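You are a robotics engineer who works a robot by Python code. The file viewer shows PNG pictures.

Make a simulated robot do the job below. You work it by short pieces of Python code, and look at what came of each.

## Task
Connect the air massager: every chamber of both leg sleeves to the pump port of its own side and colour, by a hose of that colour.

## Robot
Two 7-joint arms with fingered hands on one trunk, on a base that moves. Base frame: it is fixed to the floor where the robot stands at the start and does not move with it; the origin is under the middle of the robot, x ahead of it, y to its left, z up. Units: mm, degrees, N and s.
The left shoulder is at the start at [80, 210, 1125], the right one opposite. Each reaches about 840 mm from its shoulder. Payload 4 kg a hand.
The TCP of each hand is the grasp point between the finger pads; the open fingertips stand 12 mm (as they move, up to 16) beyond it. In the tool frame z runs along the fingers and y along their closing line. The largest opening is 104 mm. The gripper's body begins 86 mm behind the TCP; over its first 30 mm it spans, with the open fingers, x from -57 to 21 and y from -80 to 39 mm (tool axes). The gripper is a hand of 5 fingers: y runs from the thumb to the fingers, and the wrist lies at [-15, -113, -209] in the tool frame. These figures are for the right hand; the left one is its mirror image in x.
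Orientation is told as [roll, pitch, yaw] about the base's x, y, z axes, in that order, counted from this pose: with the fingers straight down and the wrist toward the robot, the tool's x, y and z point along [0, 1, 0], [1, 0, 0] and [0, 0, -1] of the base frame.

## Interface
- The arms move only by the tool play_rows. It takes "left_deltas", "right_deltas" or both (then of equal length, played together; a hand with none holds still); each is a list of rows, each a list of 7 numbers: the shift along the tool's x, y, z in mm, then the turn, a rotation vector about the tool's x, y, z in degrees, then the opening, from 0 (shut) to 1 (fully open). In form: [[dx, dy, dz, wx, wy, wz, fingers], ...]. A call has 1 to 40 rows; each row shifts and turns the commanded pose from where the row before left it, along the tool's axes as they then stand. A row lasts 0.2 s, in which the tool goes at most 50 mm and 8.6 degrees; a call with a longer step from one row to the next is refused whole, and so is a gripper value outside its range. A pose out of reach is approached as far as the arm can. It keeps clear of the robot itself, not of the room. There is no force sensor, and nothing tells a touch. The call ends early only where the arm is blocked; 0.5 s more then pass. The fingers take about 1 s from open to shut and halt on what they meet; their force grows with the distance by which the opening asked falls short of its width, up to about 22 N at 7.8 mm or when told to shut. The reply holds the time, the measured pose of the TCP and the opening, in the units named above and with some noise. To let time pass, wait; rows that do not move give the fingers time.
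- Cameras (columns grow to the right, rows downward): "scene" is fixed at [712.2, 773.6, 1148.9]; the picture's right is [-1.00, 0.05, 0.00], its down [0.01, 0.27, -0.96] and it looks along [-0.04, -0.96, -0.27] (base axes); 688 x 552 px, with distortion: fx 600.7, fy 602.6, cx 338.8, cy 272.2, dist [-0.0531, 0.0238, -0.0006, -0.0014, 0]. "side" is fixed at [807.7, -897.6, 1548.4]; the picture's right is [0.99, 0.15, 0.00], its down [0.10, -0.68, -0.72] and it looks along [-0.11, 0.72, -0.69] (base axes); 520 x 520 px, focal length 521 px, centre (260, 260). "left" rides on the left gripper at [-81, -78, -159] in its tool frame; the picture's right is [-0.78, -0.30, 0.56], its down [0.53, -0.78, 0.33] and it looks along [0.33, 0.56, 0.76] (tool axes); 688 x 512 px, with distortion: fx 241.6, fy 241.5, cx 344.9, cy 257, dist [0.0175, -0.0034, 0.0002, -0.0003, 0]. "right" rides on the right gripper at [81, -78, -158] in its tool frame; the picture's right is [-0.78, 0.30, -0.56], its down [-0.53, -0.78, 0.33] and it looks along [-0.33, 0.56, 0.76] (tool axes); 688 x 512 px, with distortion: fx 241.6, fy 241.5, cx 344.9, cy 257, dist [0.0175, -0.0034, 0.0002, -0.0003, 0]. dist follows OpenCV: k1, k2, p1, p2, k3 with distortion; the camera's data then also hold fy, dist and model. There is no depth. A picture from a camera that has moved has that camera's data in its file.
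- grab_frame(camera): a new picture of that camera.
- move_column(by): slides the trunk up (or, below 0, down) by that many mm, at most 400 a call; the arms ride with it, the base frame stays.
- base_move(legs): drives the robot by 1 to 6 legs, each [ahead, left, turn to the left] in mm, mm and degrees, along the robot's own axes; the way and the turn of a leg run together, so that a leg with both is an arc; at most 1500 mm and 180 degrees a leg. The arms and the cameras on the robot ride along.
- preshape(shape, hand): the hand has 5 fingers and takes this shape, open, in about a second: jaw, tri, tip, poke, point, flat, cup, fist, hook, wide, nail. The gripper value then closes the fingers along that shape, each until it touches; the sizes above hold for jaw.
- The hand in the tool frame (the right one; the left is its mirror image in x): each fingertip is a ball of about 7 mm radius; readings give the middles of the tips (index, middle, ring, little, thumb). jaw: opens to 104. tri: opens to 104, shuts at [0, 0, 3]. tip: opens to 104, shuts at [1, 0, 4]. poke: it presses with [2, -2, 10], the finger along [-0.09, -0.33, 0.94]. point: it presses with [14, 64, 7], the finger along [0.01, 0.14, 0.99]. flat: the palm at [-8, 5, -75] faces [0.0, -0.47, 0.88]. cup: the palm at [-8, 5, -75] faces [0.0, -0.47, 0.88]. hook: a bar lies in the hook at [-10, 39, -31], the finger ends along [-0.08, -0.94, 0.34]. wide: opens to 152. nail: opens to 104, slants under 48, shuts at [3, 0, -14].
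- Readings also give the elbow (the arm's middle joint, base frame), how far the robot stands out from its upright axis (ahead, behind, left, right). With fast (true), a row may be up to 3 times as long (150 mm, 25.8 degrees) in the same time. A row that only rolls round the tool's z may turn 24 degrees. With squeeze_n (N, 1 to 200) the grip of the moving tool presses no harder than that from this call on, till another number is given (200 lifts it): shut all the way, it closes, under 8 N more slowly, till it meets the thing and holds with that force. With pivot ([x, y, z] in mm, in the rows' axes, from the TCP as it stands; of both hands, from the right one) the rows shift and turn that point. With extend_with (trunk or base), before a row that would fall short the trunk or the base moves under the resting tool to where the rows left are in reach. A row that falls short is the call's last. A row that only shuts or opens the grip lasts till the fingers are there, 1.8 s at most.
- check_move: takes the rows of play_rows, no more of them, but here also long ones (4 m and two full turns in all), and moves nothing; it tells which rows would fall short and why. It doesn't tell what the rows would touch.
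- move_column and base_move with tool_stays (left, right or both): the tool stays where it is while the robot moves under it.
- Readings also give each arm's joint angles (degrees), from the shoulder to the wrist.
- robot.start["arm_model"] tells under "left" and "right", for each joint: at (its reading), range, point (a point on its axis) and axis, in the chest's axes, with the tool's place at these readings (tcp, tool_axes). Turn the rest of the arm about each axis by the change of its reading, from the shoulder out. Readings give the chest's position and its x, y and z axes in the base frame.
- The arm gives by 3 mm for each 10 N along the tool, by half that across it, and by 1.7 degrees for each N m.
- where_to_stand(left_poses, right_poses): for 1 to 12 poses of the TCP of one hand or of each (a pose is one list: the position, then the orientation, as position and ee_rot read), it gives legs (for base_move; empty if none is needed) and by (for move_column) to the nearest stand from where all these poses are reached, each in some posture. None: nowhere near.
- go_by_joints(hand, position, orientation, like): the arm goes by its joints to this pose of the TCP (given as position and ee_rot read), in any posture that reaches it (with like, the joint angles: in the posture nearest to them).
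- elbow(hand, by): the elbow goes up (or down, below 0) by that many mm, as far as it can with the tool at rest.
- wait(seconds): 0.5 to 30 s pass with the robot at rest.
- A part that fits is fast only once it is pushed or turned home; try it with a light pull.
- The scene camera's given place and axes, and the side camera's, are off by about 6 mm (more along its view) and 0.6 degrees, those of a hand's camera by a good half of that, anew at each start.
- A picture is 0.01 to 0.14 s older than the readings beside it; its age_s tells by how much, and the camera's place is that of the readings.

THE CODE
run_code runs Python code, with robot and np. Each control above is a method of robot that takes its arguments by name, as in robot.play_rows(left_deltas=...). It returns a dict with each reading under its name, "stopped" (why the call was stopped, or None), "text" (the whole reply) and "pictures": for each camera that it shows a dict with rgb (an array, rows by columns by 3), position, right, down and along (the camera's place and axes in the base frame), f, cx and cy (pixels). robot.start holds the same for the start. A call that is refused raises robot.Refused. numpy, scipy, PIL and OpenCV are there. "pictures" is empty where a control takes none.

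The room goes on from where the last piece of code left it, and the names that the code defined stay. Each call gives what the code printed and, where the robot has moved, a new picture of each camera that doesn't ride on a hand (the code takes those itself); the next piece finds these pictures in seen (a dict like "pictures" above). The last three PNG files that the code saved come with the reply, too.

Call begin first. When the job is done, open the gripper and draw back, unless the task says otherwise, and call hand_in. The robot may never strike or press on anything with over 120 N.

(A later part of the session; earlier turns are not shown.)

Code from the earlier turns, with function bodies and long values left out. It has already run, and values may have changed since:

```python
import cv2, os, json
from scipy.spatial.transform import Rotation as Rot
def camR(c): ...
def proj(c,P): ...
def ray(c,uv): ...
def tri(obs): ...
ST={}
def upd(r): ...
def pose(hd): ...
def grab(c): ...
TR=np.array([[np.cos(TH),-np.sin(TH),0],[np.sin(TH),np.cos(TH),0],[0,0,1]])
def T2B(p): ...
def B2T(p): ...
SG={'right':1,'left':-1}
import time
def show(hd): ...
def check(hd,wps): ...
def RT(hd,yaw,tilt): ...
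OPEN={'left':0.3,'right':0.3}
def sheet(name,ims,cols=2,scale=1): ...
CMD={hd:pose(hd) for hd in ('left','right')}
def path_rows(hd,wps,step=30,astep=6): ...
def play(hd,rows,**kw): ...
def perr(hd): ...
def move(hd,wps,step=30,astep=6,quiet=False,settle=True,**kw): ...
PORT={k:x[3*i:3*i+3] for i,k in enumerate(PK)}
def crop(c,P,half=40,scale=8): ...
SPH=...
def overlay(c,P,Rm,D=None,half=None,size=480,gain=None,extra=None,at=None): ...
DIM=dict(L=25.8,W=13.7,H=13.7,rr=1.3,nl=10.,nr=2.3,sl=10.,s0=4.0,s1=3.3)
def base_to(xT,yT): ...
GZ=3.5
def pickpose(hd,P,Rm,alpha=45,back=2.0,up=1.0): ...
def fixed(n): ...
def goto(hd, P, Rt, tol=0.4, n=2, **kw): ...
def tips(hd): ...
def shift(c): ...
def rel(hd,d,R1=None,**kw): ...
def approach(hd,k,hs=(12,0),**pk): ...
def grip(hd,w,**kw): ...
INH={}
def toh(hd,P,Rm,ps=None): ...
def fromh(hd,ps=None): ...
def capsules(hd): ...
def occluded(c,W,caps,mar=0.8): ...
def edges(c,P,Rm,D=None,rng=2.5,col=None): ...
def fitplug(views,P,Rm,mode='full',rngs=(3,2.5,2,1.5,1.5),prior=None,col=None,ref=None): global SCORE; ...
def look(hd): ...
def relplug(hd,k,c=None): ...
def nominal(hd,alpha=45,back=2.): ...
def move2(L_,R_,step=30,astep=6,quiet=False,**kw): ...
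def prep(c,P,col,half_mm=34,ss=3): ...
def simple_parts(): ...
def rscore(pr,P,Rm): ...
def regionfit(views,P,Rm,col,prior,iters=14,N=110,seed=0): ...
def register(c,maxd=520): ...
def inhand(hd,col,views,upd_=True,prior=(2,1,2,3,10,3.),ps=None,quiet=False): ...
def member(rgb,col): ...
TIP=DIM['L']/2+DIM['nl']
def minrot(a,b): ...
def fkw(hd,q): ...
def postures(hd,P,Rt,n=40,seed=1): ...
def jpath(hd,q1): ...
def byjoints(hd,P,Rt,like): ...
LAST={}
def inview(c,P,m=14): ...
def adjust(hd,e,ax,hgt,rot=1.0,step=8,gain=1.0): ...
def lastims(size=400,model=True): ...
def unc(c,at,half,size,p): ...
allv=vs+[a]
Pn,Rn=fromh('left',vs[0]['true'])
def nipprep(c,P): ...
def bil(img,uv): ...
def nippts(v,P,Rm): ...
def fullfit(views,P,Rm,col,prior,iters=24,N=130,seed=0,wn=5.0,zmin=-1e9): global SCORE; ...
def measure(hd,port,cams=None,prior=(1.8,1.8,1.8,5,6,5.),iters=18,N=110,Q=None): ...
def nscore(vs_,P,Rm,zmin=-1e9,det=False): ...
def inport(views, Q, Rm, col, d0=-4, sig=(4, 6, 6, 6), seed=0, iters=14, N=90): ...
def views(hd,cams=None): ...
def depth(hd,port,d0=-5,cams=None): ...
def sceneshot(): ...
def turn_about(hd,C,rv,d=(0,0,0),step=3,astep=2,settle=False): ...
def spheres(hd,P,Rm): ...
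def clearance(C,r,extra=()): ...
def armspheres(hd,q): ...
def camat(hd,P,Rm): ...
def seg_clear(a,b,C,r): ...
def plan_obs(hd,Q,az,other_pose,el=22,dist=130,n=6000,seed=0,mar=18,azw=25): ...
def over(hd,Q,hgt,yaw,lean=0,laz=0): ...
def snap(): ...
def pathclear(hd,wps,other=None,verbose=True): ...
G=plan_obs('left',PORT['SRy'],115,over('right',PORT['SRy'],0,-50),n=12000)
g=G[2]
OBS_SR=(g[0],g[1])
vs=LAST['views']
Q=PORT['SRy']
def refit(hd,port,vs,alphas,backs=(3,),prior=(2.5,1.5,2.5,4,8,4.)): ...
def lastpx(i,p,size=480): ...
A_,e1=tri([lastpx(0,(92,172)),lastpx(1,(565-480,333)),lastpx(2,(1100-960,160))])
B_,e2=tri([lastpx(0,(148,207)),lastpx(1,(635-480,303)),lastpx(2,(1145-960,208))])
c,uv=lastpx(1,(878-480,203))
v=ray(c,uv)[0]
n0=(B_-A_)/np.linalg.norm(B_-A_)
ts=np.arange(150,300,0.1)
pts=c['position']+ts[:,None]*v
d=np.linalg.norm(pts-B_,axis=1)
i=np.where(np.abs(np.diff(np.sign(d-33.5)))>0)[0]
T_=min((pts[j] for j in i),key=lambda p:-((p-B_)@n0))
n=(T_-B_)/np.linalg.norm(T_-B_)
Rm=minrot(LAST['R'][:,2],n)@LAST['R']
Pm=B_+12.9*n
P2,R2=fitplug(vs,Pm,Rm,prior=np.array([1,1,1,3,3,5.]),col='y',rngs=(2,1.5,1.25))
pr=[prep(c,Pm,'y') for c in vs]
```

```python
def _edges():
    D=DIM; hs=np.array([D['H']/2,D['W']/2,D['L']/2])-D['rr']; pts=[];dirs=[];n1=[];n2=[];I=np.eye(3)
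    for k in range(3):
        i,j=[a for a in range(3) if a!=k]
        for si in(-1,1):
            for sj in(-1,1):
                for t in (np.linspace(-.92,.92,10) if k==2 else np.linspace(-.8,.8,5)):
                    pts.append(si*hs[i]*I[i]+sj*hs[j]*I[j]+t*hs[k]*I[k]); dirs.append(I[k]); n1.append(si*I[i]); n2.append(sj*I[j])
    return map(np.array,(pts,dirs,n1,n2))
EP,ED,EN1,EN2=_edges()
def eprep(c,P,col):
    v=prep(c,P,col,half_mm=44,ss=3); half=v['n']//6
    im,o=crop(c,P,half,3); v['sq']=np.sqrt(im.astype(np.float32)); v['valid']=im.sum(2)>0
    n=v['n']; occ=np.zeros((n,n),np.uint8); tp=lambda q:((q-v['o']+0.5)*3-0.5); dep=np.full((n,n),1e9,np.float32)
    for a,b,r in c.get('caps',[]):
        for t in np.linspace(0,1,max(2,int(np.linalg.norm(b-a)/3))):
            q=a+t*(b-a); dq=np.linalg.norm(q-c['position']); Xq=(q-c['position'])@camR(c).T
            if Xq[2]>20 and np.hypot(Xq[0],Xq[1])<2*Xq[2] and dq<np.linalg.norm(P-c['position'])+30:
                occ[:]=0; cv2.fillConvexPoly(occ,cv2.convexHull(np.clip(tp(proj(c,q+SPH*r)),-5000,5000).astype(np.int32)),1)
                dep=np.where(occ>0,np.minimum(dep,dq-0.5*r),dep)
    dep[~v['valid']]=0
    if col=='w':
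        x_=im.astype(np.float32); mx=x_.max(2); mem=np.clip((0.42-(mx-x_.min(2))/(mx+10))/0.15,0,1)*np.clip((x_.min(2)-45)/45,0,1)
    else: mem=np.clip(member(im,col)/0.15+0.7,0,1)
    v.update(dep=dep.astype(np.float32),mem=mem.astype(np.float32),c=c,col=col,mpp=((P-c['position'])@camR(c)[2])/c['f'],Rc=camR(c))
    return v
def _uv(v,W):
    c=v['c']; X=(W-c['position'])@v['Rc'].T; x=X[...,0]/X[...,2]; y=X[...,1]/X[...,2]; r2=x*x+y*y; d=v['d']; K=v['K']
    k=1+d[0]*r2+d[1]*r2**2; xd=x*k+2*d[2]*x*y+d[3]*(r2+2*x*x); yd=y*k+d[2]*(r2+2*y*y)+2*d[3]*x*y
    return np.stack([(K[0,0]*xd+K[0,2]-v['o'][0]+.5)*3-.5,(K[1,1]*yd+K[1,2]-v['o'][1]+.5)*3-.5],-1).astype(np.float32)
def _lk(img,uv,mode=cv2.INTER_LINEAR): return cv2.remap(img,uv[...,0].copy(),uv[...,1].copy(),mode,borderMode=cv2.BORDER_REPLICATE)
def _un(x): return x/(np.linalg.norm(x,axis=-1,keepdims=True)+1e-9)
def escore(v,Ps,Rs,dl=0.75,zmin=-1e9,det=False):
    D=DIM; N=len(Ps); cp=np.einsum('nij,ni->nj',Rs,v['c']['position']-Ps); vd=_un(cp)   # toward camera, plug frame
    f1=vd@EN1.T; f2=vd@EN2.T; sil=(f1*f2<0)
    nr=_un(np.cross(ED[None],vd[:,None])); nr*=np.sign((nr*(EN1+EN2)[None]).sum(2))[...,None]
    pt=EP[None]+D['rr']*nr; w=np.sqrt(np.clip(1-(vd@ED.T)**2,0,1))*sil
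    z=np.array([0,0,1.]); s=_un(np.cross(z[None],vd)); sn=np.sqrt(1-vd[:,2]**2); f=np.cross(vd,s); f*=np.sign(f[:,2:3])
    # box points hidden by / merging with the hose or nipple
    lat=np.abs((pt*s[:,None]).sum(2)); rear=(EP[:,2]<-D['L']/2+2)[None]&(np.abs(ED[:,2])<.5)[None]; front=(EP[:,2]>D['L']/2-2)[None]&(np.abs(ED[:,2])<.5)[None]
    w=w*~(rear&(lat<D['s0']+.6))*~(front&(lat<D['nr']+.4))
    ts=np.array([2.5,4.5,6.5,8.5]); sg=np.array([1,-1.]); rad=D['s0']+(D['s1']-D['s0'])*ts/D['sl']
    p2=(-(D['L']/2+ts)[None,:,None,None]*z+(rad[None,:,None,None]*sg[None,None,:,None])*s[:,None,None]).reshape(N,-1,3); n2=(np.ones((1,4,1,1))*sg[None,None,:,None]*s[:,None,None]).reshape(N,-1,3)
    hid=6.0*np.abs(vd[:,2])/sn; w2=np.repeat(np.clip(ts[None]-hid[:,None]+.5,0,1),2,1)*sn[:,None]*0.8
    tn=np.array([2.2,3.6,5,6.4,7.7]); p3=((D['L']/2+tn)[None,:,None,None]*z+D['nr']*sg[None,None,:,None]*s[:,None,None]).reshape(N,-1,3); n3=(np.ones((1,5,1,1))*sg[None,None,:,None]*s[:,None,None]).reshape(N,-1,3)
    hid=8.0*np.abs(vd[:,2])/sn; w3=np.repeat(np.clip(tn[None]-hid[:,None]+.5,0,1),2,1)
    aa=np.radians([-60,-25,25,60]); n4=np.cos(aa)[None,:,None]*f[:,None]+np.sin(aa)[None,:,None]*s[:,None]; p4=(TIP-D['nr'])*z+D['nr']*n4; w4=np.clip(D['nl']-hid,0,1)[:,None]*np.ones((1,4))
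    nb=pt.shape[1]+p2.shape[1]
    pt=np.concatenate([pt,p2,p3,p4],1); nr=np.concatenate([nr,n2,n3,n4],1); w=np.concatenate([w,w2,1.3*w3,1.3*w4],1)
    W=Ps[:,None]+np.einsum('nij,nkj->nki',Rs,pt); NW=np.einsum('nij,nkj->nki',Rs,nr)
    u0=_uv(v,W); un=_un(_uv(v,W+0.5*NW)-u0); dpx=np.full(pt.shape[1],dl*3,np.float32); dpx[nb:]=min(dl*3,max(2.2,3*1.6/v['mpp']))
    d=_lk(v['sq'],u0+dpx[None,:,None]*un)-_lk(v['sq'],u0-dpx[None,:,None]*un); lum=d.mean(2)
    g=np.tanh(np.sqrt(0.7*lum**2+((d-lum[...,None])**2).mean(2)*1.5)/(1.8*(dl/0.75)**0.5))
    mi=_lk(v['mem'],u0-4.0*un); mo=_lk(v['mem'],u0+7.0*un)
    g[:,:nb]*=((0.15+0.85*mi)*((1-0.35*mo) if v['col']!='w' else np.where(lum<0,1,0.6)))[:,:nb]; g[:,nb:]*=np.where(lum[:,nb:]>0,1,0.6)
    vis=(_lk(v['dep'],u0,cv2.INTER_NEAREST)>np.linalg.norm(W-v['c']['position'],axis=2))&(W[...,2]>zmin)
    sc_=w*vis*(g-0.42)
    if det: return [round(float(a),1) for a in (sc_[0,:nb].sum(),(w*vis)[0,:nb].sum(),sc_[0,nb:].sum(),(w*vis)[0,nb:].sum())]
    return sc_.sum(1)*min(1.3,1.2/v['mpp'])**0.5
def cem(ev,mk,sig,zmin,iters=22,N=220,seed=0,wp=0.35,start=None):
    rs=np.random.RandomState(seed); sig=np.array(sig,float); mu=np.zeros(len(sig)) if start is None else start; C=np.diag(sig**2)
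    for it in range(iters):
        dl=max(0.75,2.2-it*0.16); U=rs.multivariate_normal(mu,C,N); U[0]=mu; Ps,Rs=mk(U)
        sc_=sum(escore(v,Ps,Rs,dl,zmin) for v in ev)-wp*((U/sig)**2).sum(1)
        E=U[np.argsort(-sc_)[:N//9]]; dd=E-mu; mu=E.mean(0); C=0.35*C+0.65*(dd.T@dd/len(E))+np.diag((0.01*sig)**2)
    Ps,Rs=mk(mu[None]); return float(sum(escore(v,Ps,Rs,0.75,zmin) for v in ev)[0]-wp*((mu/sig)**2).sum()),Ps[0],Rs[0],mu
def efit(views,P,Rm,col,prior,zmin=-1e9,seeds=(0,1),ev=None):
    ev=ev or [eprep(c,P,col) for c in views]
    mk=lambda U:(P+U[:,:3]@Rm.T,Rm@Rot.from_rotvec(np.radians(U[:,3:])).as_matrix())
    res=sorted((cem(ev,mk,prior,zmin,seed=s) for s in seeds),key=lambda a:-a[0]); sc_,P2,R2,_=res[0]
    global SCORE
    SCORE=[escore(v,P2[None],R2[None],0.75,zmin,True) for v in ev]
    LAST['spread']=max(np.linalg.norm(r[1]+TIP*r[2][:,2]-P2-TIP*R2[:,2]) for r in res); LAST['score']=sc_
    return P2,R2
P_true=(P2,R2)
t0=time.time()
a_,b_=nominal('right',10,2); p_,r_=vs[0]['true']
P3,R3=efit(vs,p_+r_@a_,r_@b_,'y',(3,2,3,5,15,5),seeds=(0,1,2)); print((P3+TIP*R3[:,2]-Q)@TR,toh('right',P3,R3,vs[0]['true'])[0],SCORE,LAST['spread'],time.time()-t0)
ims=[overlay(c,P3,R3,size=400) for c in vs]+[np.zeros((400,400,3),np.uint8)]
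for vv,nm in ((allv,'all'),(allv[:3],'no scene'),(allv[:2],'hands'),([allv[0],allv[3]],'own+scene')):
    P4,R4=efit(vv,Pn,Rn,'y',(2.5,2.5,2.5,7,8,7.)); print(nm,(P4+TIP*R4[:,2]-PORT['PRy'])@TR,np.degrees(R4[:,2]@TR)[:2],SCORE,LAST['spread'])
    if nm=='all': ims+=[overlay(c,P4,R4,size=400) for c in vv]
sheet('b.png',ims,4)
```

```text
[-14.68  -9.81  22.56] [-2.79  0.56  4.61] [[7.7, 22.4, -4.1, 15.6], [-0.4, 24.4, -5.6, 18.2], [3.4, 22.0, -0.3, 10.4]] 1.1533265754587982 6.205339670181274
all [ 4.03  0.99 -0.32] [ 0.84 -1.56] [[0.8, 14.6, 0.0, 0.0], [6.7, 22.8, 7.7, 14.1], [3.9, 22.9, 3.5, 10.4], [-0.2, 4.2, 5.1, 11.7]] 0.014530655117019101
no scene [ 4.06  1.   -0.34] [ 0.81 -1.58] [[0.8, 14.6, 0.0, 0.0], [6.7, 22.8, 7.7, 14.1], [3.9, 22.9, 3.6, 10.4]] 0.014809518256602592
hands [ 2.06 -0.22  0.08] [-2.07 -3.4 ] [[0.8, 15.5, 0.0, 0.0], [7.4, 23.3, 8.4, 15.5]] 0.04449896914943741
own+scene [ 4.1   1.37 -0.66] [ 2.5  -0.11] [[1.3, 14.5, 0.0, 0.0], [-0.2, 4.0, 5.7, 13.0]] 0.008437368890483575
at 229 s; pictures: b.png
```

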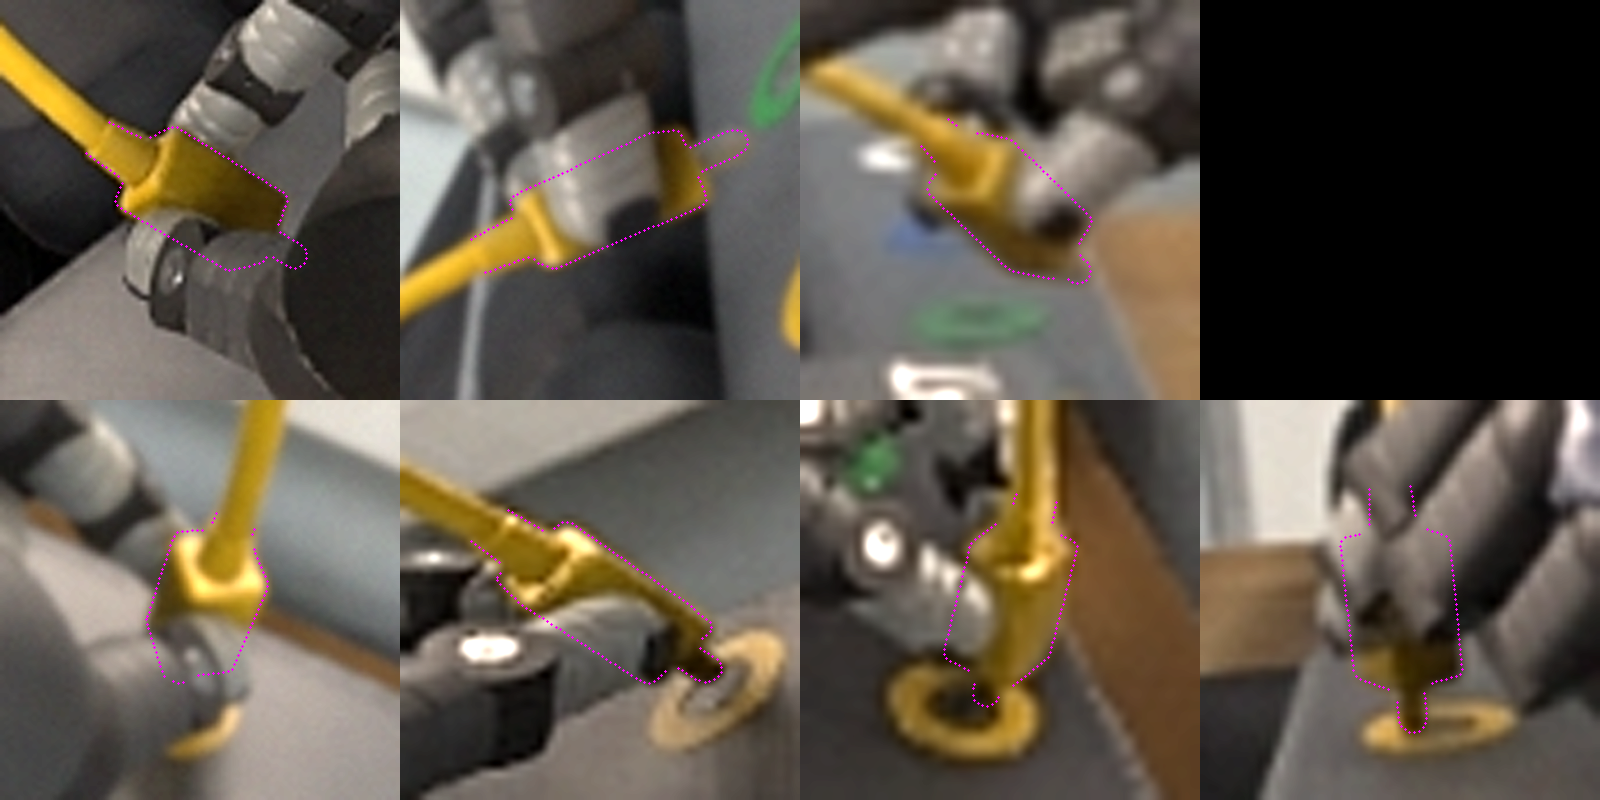

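```python
_esc=escore
import inspect
def eprep2(c,P,col,_f=eprep):
    v=_f(c,P,col); v['k']=1.5 if c['hand']=='left' else 1.0
    if c['hand']=='left':
        b_=cv2.GaussianBlur(v['sq'],(0,0),4.0); v['sq']=v['sq']+1.2*(v['sq']-b_)
    return v
eprep=eprep2
def report(hd,port,vs,P,Rm,ps):
    INH[hd]=toh(hd,P,Rm,ps); e=P+TIP*Rm[:,2]-PORT[port]; a,b=INH[hd]; n=b[:,2]
    print('%s tip'%port,(e@TR).round(1),'lean',np.degrees(np.arcsin(-(Rm[:,2]@TR)[:2])).round(1),'| inh',a.round(1),'al %.0f'%np.degrees(np.arctan2(n[2],-SG[hd]*n[0])),'sc %.0f sp %.1f'%(LAST['score'],LAST['spread']),'w',ST[hd+'_width'],'lag',(perr(hd)[0]@TR).round(1))
    LAST.update(views=vs,P=P,R=Rm,e=e,port=port); return e,Rm[:,2]
def measure(hd,port,cams=None,prior=(1.8,1.5,1.8,4,7,4.),seeds=(0,1)):
    LAST['cams']=cams or LAST['cams']; vs=views(hd)
    ps=next((c.get('true') for c in vs if c['hand']==hd),None)
    P,Rm=efit(vs,*fromh(hd,ps),port[2],prior,zmin=PORT[port][2]-0.3,seeds=seeds)
    return report(hd,port,vs,P,Rm,ps)
def shift(hd,d,step=8): play(hd,path_rows(hd,[(CMD[hd][0]+np.array(d,float),None)],step)+[[0,0,0,0,0,0,OPEN[hd]]]*2)
INH['right']=toh('right',*P_true,vs[0]['true'])
e=P_true[0]+TIP*P_true[1][:,2]-Q; ax=P_true[1][:,2]
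ball=e-2.3*ax; shift('right',np.array([0,0,9])-ball)
e,ax=measure('right','SRy'); ball=e-2.3*ax; shift('right',np.array([0,0,4.5])-ball)
e,ax=measure('right','SRy'); print('ball',(e-2.3*ax)@TR)
sheet('b.png',lastims(480),3)
```

```text
SRy tip [-0.1 -4.3 15.3] lean [41.5 31.6] | inh [-0.9  0.8  3.4] al -20 sc -8 sp 0.1 w 8.4 lag [-0.4 -0.9 -1.2]
SRy tip [-2.  -4.  -3.8] lean [33.3 31.6] | inh [-4.7  1.3  3.8] al -12 sc 2 sp 0.0 w 8.3 lag [1.3 0.8 0.5]
ball [-0.77 -2.81 -2.3 ]
at 238 s; pictures: scene, side, b.png
```

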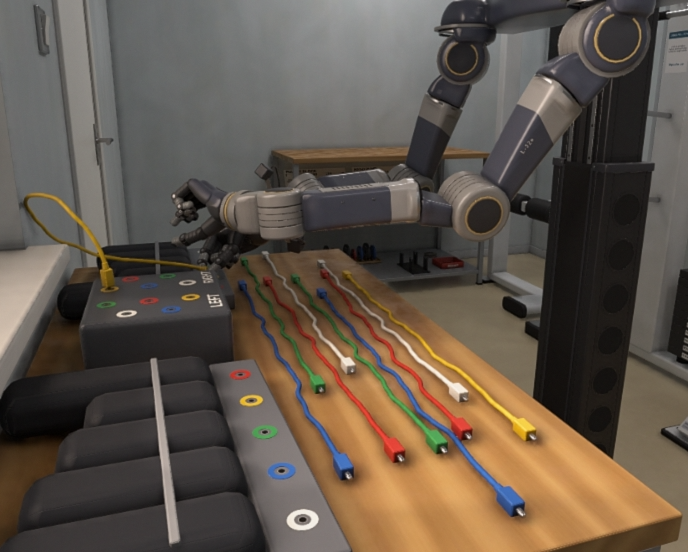

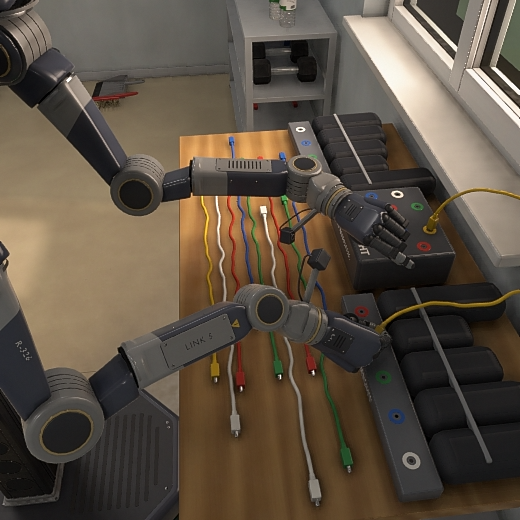

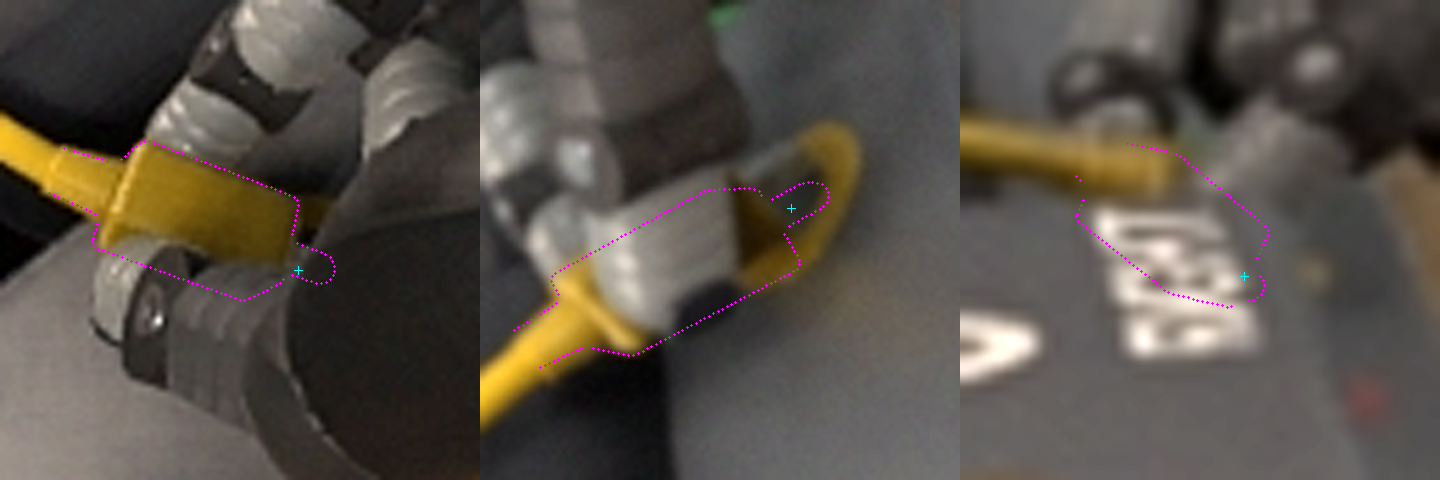

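```python
shift('right',(0,0,25),step=10)
g=OBS_SR
w=[(g[0]+TR@np.array([-40,60,50]),g[1]),(T2B((-200,120,1030)),RT('left',0,-45))]
pathclear('left',w); move('left',w,step=40,astep=8)
w=[(T2B((-150,-320,960)),RT('right',-45,-30)),(T2B((-250,-420,960)),RT('right',-40,25))]
pathclear('right',w); print(check('right',w)[:100]); move('right',w,step=25,astep=5)
vs=views('right',['right','left','scene','side'])
def refit(hd,port,vs,alphas,back=2,prior=(2,1.5,2,4,7,4.)):
    ps=next((c.get('true') for c in vs if c['hand']==hd),None); col=port[2]; p_,r_=ps or pose(hd); res=[]; ev=None
    for al in alphas:
        a,b=nominal(hd,al,back); P,Rm=p_+r_@a,r_@b
        ev=ev or [eprep(c,P,col) for c in vs]
        P2,R2=efit(vs,P,Rm,col,prior,zmin=PORT[port][2]-0.3,seeds=(0,),ev=ev); res.append((LAST['score'],al,P2,R2))
    res.sort(key=lambda a:-a[0]); print([(round(r[0]),r[1]) for r in res]); LAST['score']=res[0][0]
    return report(hd,port,vs,res[0][2],res[0][3],ps)
e,ax=refit('right','SRy',vs,(-25,-5,15,35,55))
sheet('b.png',lastims(400),4)
```

```text
clearance (47, 2, array([ -53., -158.,  949.])) joint margin 9 q2min 27 q end [   8.   39.   30.   90.   37. -106.   -2.]
left T [-200.44  121.44 1030.4 ] rpy [-45.1   0.2  14.7] w 28.9 q [   8.   39.   30.   90.   37. -106.   -2.] elb [-485.  107.  989.]
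  err [ 0.8  -1.28 -0.4 ] [ 0.15 -0.17 -0.  ]
 clearance (5, 0, array([-104., -257.,  887.])) joint margin 0 q2min 28 q end [  41.   58.  -76.   95.   13. -115.   60.]
every row is in reach
right fingertips at the last pose, as now bent (base frame): [[825.0, -529.0, 
right T [-251.53 -421.26  960.2 ] rpy [-25.1   0.3 -25.5] w 8.3 q [  43.   66.  -84.   95.   24. -116.   69.] elb [-469. -530. 1109.]
  err [ 1.16  1.61 -0.2 ] [-0.04 -0.31  0.2 ]
[(4, -25), (-2, -5), (-4, 55), (-6, 35), (-7, 15)]
SRy tip [-156.2 -179.4  149.8] lean [17.7 19.9] | inh [-3.7  0.6  1.9] al -38 sc 4 sp 0.0 w 8.3 lag [ 1.5  1.3 -0.2]
at 249 s; pictures: scene, side, b.png
```

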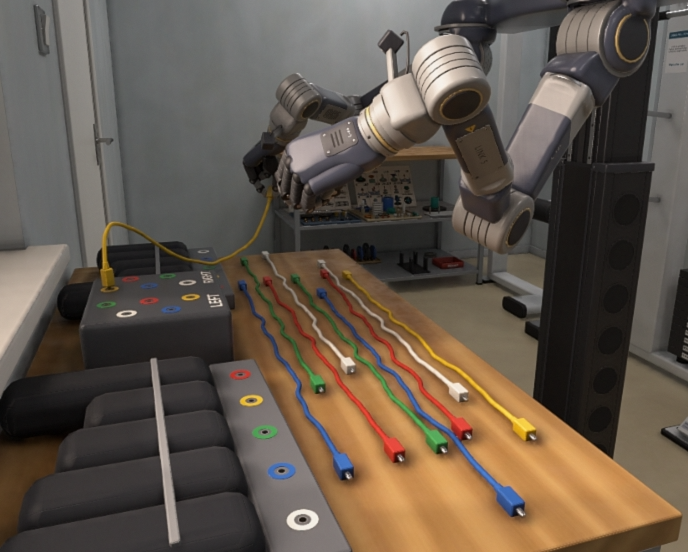

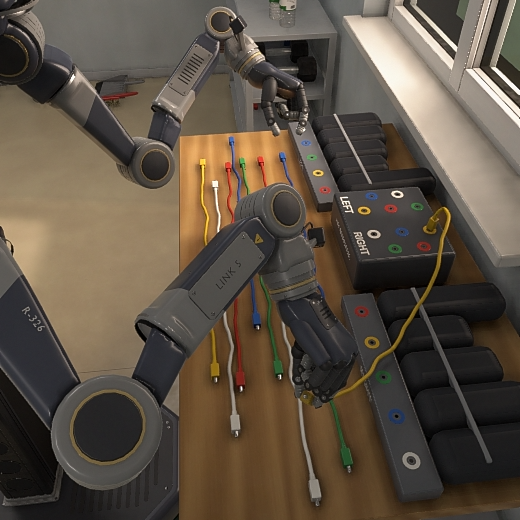

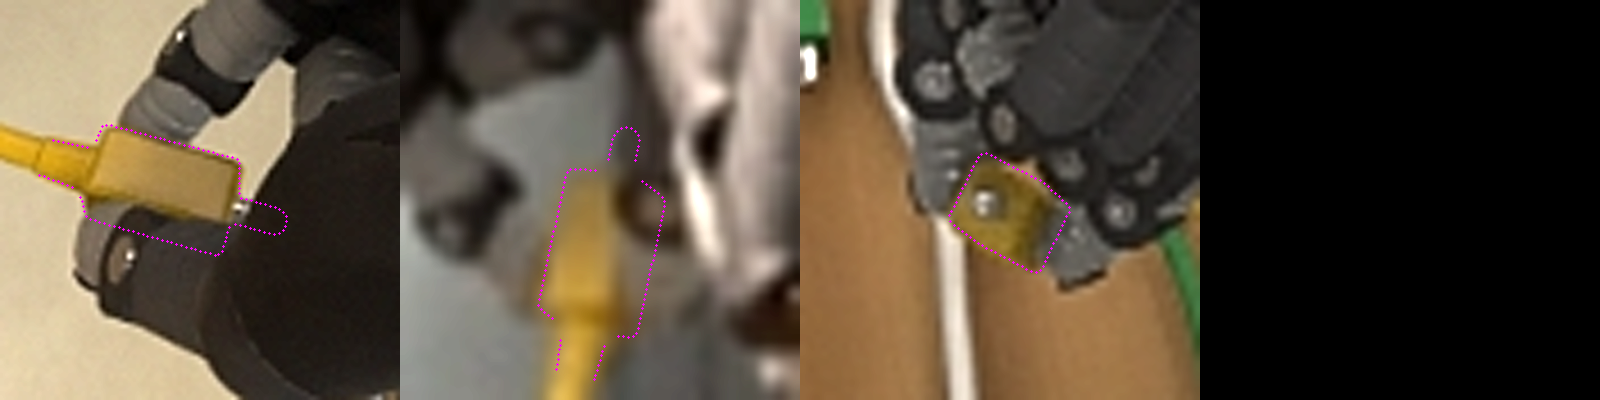

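```python
def own(hd,port,prior=(1.5,1,1.5,3,10,3.)):
    c=look(hd); P,Rm=efit([c],*fromh(hd),port[2],prior,seeds=(0,)); LAST['views']=[c]; return report(hd,port,[c],P,Rm,None)
print(ST['right_fingertips'][0],ST['right_fingertips'][4])
upd(robot.wait(seconds=5)); own('right','SRy'); ims=lastims(400)
r=play('right',[[0,0,0,0,0,0,0]]*3,squeeze_n=200); print(ST['right_fingertips'][0],ST['right_fingertips'][4],ST['right_width'])
print(r['text'][-600:])
upd(robot.wait(seconds=5)); own('right','SRy'); ims+=lastims(400)
sheet('b.png',ims,2)
```

```text
[1.0, 10.5, 4.0] [0.2, -11.8, 2.9]
SRy tip [-154.5 -179.   151.2] lean [17.4 18.4] | inh [-3.5  0.6  1.5] al -39 sc -1 sp 0.0 w 8.4 lag [ 1.3  1.2 -0.2]
[1.0, 10.5, 4.0] [0.2, -11.8, 2.9] 8.4
-25.1, 0.3, -25.5]
right_width: 8.4
right_shape: tip
right_fingertips: [[1.0, 10.5, 4.0], [-7.9, -1.7, -58.9], [-24.5, -5.8, -66.4], [-38.1, -6.7, -70.6], [0.2, -11.8, 2.9]]
right_joint angles: [42.6, 65.8, -83.8, 95.1, 24.4, -115.6, 68.8]
right_elbow: [630.8, -683.7, 1108.2]
right joints allow a turn about the tool's z of: [90.0, -170.0]
trunk travel left (down, up): [-609.0, 231.0]
robot x, y, heading: [267.3, -359.9, 14.9]
stands out: [585.0, 270.0, 460.0, 484.0]
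chest position: [272.3, -355.7, 1233.9]
chest axes: [[0.9663, 0.2573, -0.0028], [-0.2573, 0.9663, 0.0001], [0.0028, 0.0006, 1.0]]
SRy tip [-153.6 -179.5  151.4] lean [15.5 18.4] | inh [-3.7  1.   1.6] al -40 sc -1 sp 0.0 w 7.2 lag [ 1.3  1.2 -0.2]
at 260 s; pictures: scene, side, b.png
```

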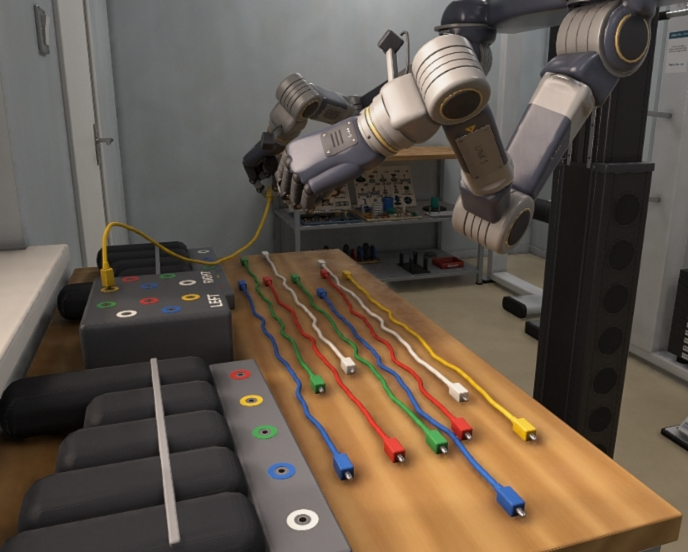

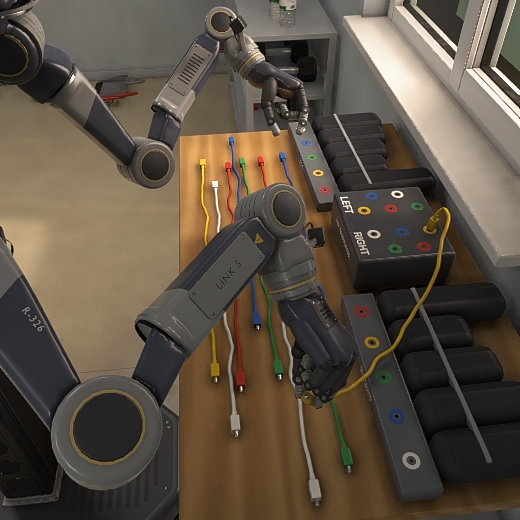

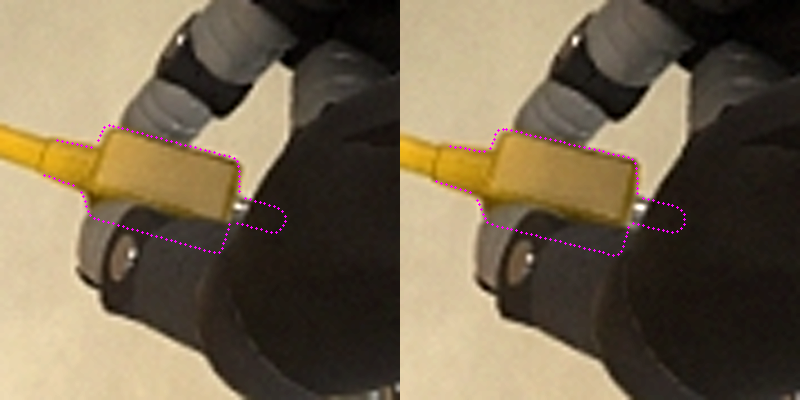

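```python
Rt=RT('right',-28,45)
w=[(T2B((-295,-400,900)),Rt),(T2B((-300,-405,850)),Rt)]
pathclear('right',w); print(check('right',w+[(T2B((-300,-405,812)),Rt)])[:200])
move('right',w,step=15,astep=4); own('right','SRy',prior=(2,1,2,3,25,3.)); ims=lastims(400)
move('right',[(T2B((-305,-412,830)),Rt)],step=6); own('right','SRy',prior=(2,1,2,3,25,3.)); ims+=lastims(400)
ims.append(overlay(look('side'),None,None,at=pose('right')[0],half=60,size=400)); ims.append(overlay(look('scene'),None,None,at=pose('right')[0],half=40,size=400))
sheet('b.png',ims,4)
```

```text
clearance (31, 0, array([-300., -405.,  850.])) joint margin 0 q2min 60 q end [  35.   60. -110.   88.   20. -112.   74.]
every row is in reach
right fingertips at the last pose, as now bent (base frame): [[774.0, -527.0, 809.0], [770.0, -486.0, 860.0], [765.0, -492.0, 876.0], [763.0, -497.0, 889.0], [751.0, -522.0, 811.
right T [-300.11 -403.86  850.5 ] rpy [-45.   -0.1 -13.7] w 7.9 q [  31.   69. -117.   89.   32. -109.   83.] elb [-426. -491. 1130.]
  err [ 0.39 -1.07 -0.5 ] [0.02 0.1  0.4 ]
SRy tip [-187.9 -140.6   38.9] lean [-17.3 -38.1] | inh [-3.3  1.5  1.3] al -88 sc -3 sp 0.0 w 7.9 lag [ 0.1 -1.1 -0.5]
right T [-306.88 -412.74  830.  ] rpy [-45.   -0.1 -13.7] w 7.9 q [  32.   66. -119.   87.   30. -107.   84.] elb [-432. -494. 1121.]
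  err [ 1.63  1.19 -0.  ] [0.02 0.1  0.4 ]
SRy tip [-194.  -148.7   17.5] lean [-17.6 -39.3] | inh [-2.5  1.8  1.3] al -90 sc -2 sp 0.0 w 7.9 lag [ 1.9  0.7 -0. ]
at 266 s; pictures: scene, side, b.png
```

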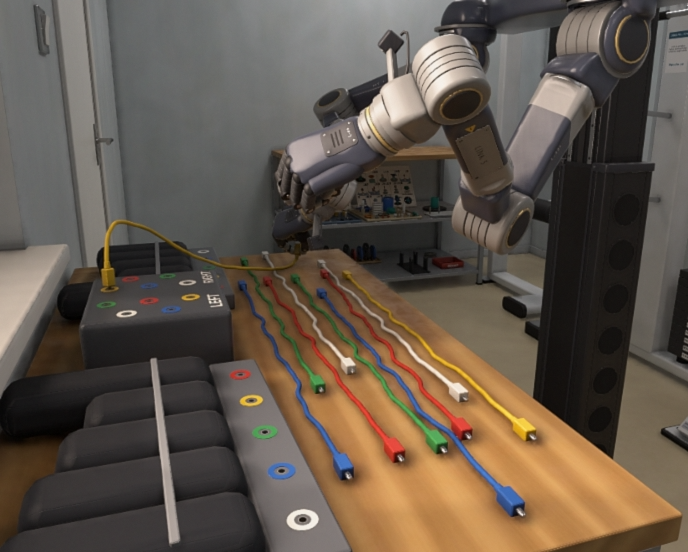

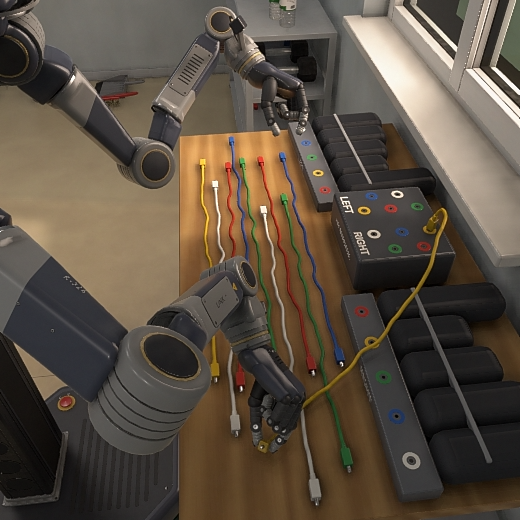

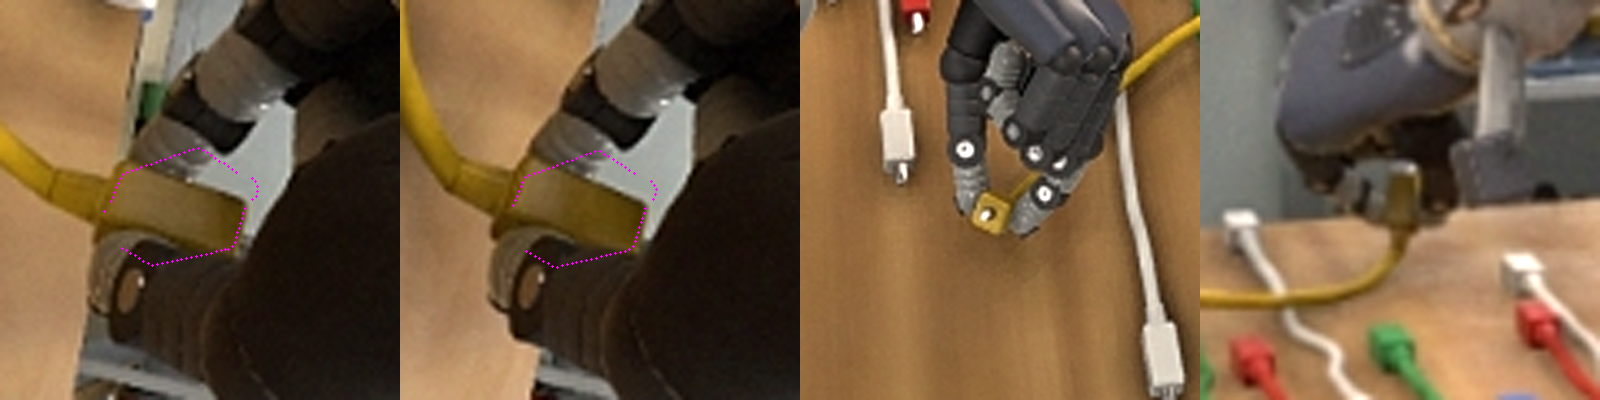

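```python
move('right',[(T2B((-308,-418,818)),Rt)],step=4,quiet=True); print(perr('right'))
move('right',[(T2B((-309,-420,811.5)),Rt)],step=2.5); upd(robot.wait(seconds=0.5))
vs=views('right',['right','side','scene'])
e,ax=refit('right','SRy',vs,(5,25,45),back=4); print(B2T(LAST['P']))
sheet('b.png',lastims(400),3)
```

```text
(array([-0.65,  1.02, -0.6 ]), array([0.02, 0.1 , 0.4 ]))
right T [-309.57 -420.61  812.6 ] rpy [-45.   -0.1 -13.7] w 8.2 q [  34.   65. -121.   85.   28. -104.   84.] elb [-435. -496. 1113.]
  err [ 0.39  0.74 -1.1 ] [0.02 0.1  0.4 ]
  no rings for right
[(0, 5), (0, 25), (0, 45)]
SRy tip [-215.1 -187.4   -2.4] lean [21.4 42.3] | inh [-3.6 -0.4  3.4] al 5 sc -0 sp 0.0 w 8.2 lag [ 0.7  0.6 -1. ]
[-312.36 -424.74  812.63]
at 271 s; pictures: scene, side, b.png
```

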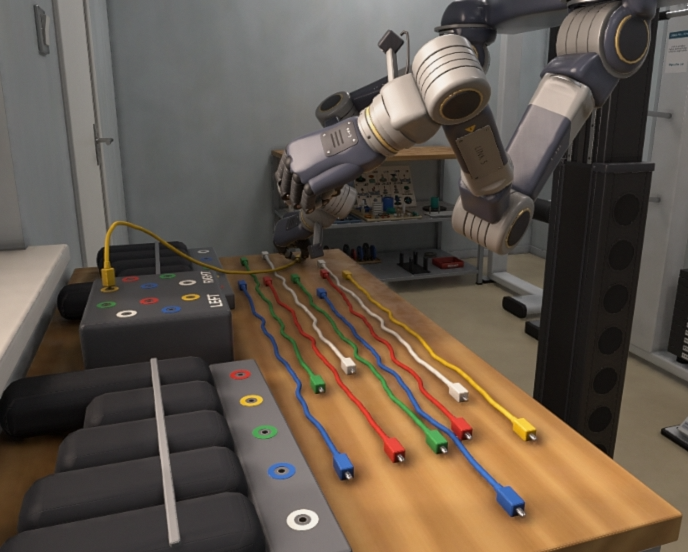

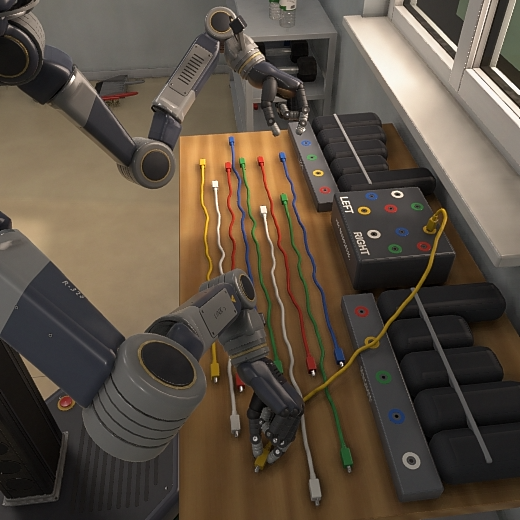

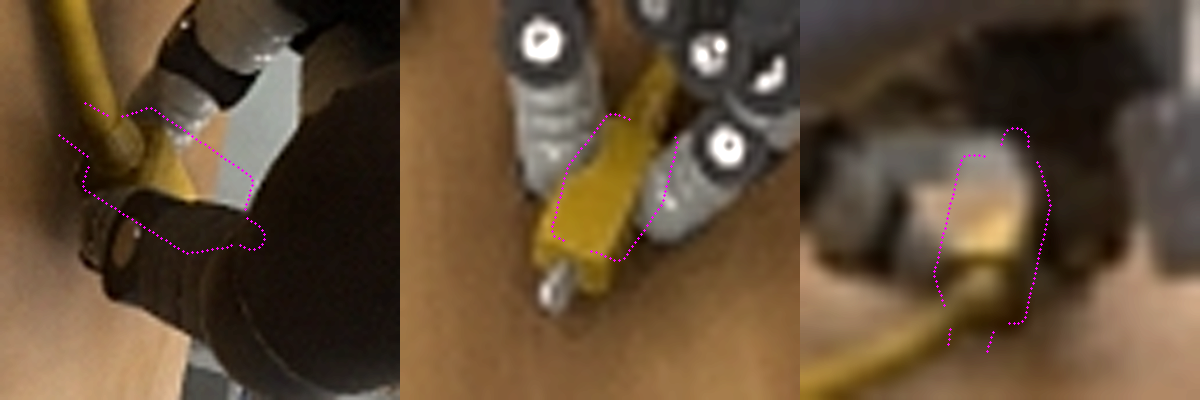

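```python
def refit(hd,port,vs,alphas,back=2,prior=(2,1.5,2,4,7,4.),zmin=-1e9):
    ps=next((c.get('true') for c in vs if c['hand']==hd),None); col=port[2]; p_,r_=ps or pose(hd); res=[]; ev=None
    for al in alphas:
        a,b=nominal(hd,al,back); P,Rm=p_+r_@a,r_@b
        ev=ev or [eprep(c,P,col) for c in vs]
        P2,R2=efit(vs,P,Rm,col,prior,zmin=zmin,seeds=(0,),ev=ev); res.append((LAST['score'],al,P2,R2))
    res.sort(key=lambda a:-a[0]); print([(round(r[0]),r[1]) for r in res]); LAST['score']=res[0][0]
    return report(hd,port,vs,res[0][2],res[0][3],ps)
e,ax=refit('right','SRy',vs,(25,35,45),back=5); print(B2T(LAST['P']),(tips('right')[[0,4]]-LAST['P'])@LAST['R'])
sheet('b.png',lastims(400),3)
```

```text
[(-1, 45), (-1, 35), (-3, 25)]
SRy tip [-221.8 -192.2  -21.9] lean [32.2 57.5] | inh [-2.7 -2.5  7.2] al 49 sc -1 sp 0.0 w 8.2 lag [ 0.7  0.6 -1. ]
[-315.17 -425.6   809.34] [[-0.07 11.94 -6.77]
 [-0.86 -8.58 -3.86]]
at 271 s; pictures: b.png
```

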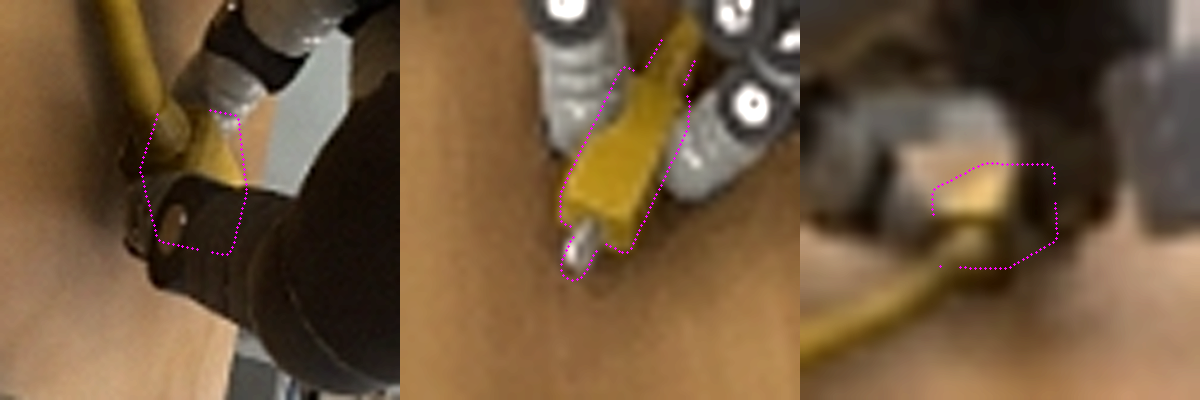

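```python
G_=CMD['right'][0]+CMD['right'][1]@np.array([0,0,GZ]); Rt=RT('right',-28,52)
move('right',[(G_-GZ*Rt[:,2],Rt)],astep=2,quiet=True)
INH['right']=nominal('right',50,4)
ims=[]
w=[(T2B((-280,-400,870)),RT('right',-30,48)),(T2B((-220,-370,970)),RT('right',-32,42)),(T2B((-160,-320,1050)),RT('right',-35,20))]
pathclear('right',w); print(check('right',w)[:200])
move('right',w,step=25,astep=5); ims.append(grab('scene')['rgb'][:380,:330])
move('right',[(T2B((-125,-275,1020)),RT('right',-38,-10))],step=20,astep=5); ims.append(grab('scene')['rgb'][:380,:330])
move('right',[over('right',PORT['SRy'],70,-38)],step=20,astep=5); ims.append(grab('scene')['rgb'][:380,:330])
own('right','SRy',prior=(2,1,2,3,10,3.)); ims+=lastims(380)
sheet('b.png',ims,4)
```

```text
clearance (12, 1, array([-299., -413.,  831.])) joint margin 1 q2min 65 q end [  22.   88.  -84.   75.   46. -109.   72.]
every row is in reach
right fingertips at the last pose, as now bent (base frame): [[887.0, -408.0, 1046.0], [880.0, -392.0, 1109.0], [872.0, -403.0, 1121.0], [868.0, -412.0, 1130.0], [868.0, -401.0, 
right T [-159.64 -323.58 1052.4 ] rpy [-20.3  -0.1 -20.5] w 9.5 q [  22.  100. -100.   75.   64.  -99.   80.] elb [-390. -458. 1294.]
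  err [-1.26  3.37 -2.4 ] [ 0.32 -0.01  0.2 ]
right T [-125.22 -275.96 1019.3 ] rpy [ 10.1   0.2 -23.5] w 9.5 q [ 31.  92. -94.  85.  54. -80. 100.] elb [-410. -499. 1245.]
  err [-0.03  0.98  0.7 ] [-0.17 -0.14  0.2 ]
right T [-107.51 -256.1   927.4 ] rpy [ 39.9   0.2 -23.3] w 9.4 q [  44.   70. -102.   89.   20.  -50.  125.] elb [-464. -537. 1131.]
  err [0.53 1.33 1.35] [ 0.01 -0.22 -0.  ]
SRy tip [-4.5 -3.3 68.5] lean [10.7 10.9] | inh [-1.1 -1.4  8.3] al 35 sc 3 sp 0.0 w 9.4 lag [0.8 1.2 1.4]
at 282 s; pictures: scene, side, b.png
```

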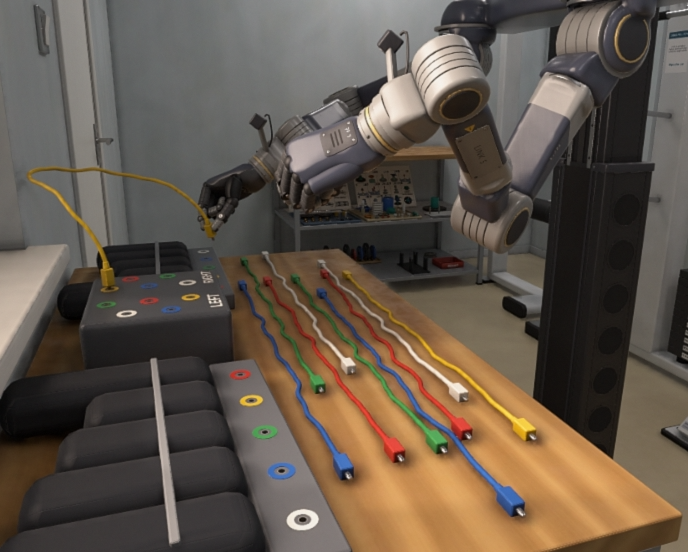

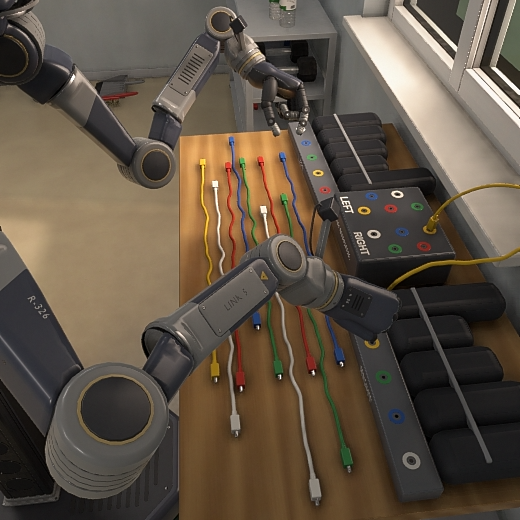

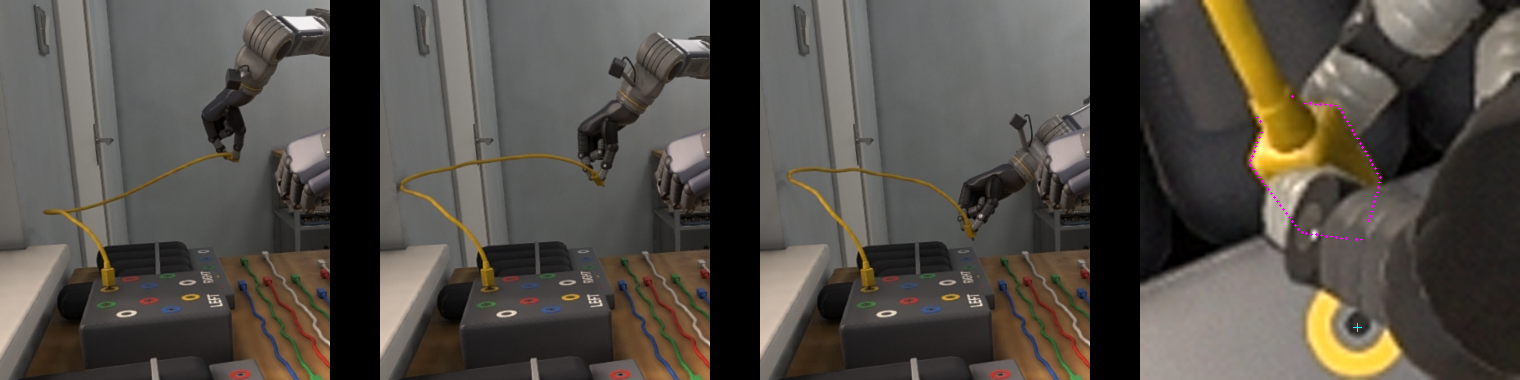

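```python
Rt=RT('right',8,-46); P=PORT['SRy']+[0,0,80]
w=[(P,Rt)]; pathclear('right',w); move('right',w,step=20,astep=7)
own('right','SRy',prior=(2,1,2,3,10,3.)); ims=lastims(380)
upd(robot.wait(seconds=2)); own('right','SRy',prior=(2,1,2,3,10,3.)); ims+=lastims(380)
sheet('b.png',ims,2)
```

```text
clearance (21, 5, array([-106., -253.,  910.])) joint margin 0 q2min 71 q end [  28.   92. -147.   57.   46.   34.  120.]
right T [-107.01 -255.4   911.6 ] rpy [45.9  0.  22.5] w 9.1 q [  30.   92. -146.   58.   43.   32.  121.] elb [-404. -489. 1264.]
  err [ 0.66  2.93 -1.87] [0.09 0.04 0.2 ]
SRy tip [-3.3 -2.  52.1] lean [-0.5  9.8] | inh [-1.9 -1.4  8.5] al 34 sc 2 sp 0.0 w 9.1 lag [ 1.4  2.7 -1.9]
SRy tip [-2.9 -2.  51.5] lean [-0.3  9.9] | inh [-2.1 -1.4  8.8] al 34 sc 2 sp 0.0 w 9.1 lag [ 1.   2.7 -1.7]
at 290 s; pictures: scene, side, b.png
```

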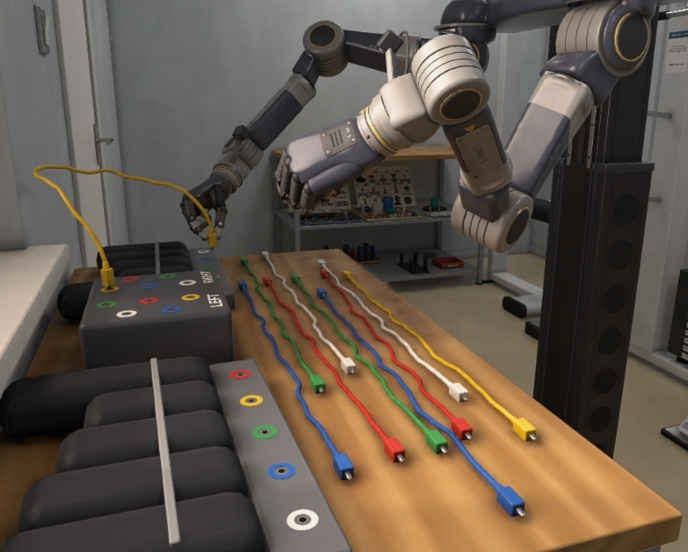

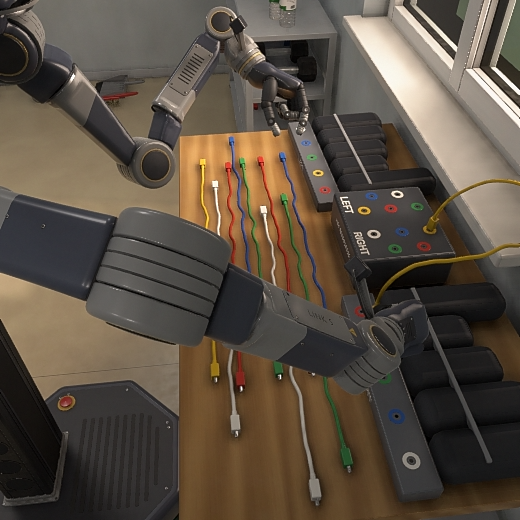

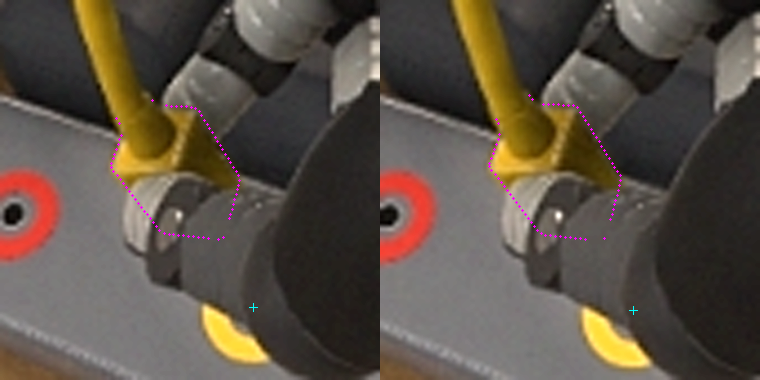

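```python
upd(robot.elbow(hand='right',by=-90)); show('right')
g=OBS_SR
w=[(g[0]+TR@np.array([-50,70,50]),g[1]),(g[0]+TR@np.array([-10,10,0]),g[1])]
pathclear('left',w); print(check('left',w)[:60]); move('left',w,step=40,astep=8)
move('right',[(PORT['SRy']+[0,0,44],RT('right',8,-52))],step=12,astep=3)
e,ax=measure('right','SRy',['right','left','scene'],prior=(2,2,2,4,8,4.))
sheet('b.png',lastims(480),3)
```

```text
right T [-104.91 -256.06  910.9 ] rpy [46.   0.  22.5] w 9.0 q [  42.   77. -112.   58.  -24.   29.  158.] elb [-448. -538. 1175.]
 clearance (35, 2, array([ -53., -163.,  937.])) joint margin 13 q2min 27 q end [ -17.   38.   18.   50.   77.  -51. -128.]
every row is in reach
left fingertips at the last pose, as n
left T [ -55.32 -163.2   937.1 ] rpy [ 48.5 -36.6 -76.5] w 28.9 q [ -17.   37.   16.   51.   77.  -51. -127.] elb [-498.   37.  984.]
  err [ 2.63  0.87 -0.31] [ 0.07 -0.09  0.07]
right T [-106.14 -253.26  875.2 ] rpy [51.9  0.3 22.6] w 9.2 q [  40.   68. -106.   49.  -22.   36.  150.] elb [-454. -522. 1128.]
  err [ 0.36  0.63 -1.47] [ 0.21 -0.24  0.1 ]
SRy tip [-5.8  3.1 15.3] lean [6.9 4.9] | inh [-2.9 -0.9  8.7] al 34 sc 12 sp 0.1 w 9.2 lag [ 0.5  0.5 -1.5]
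at 299 s; pictures: scene, side, b.png
```

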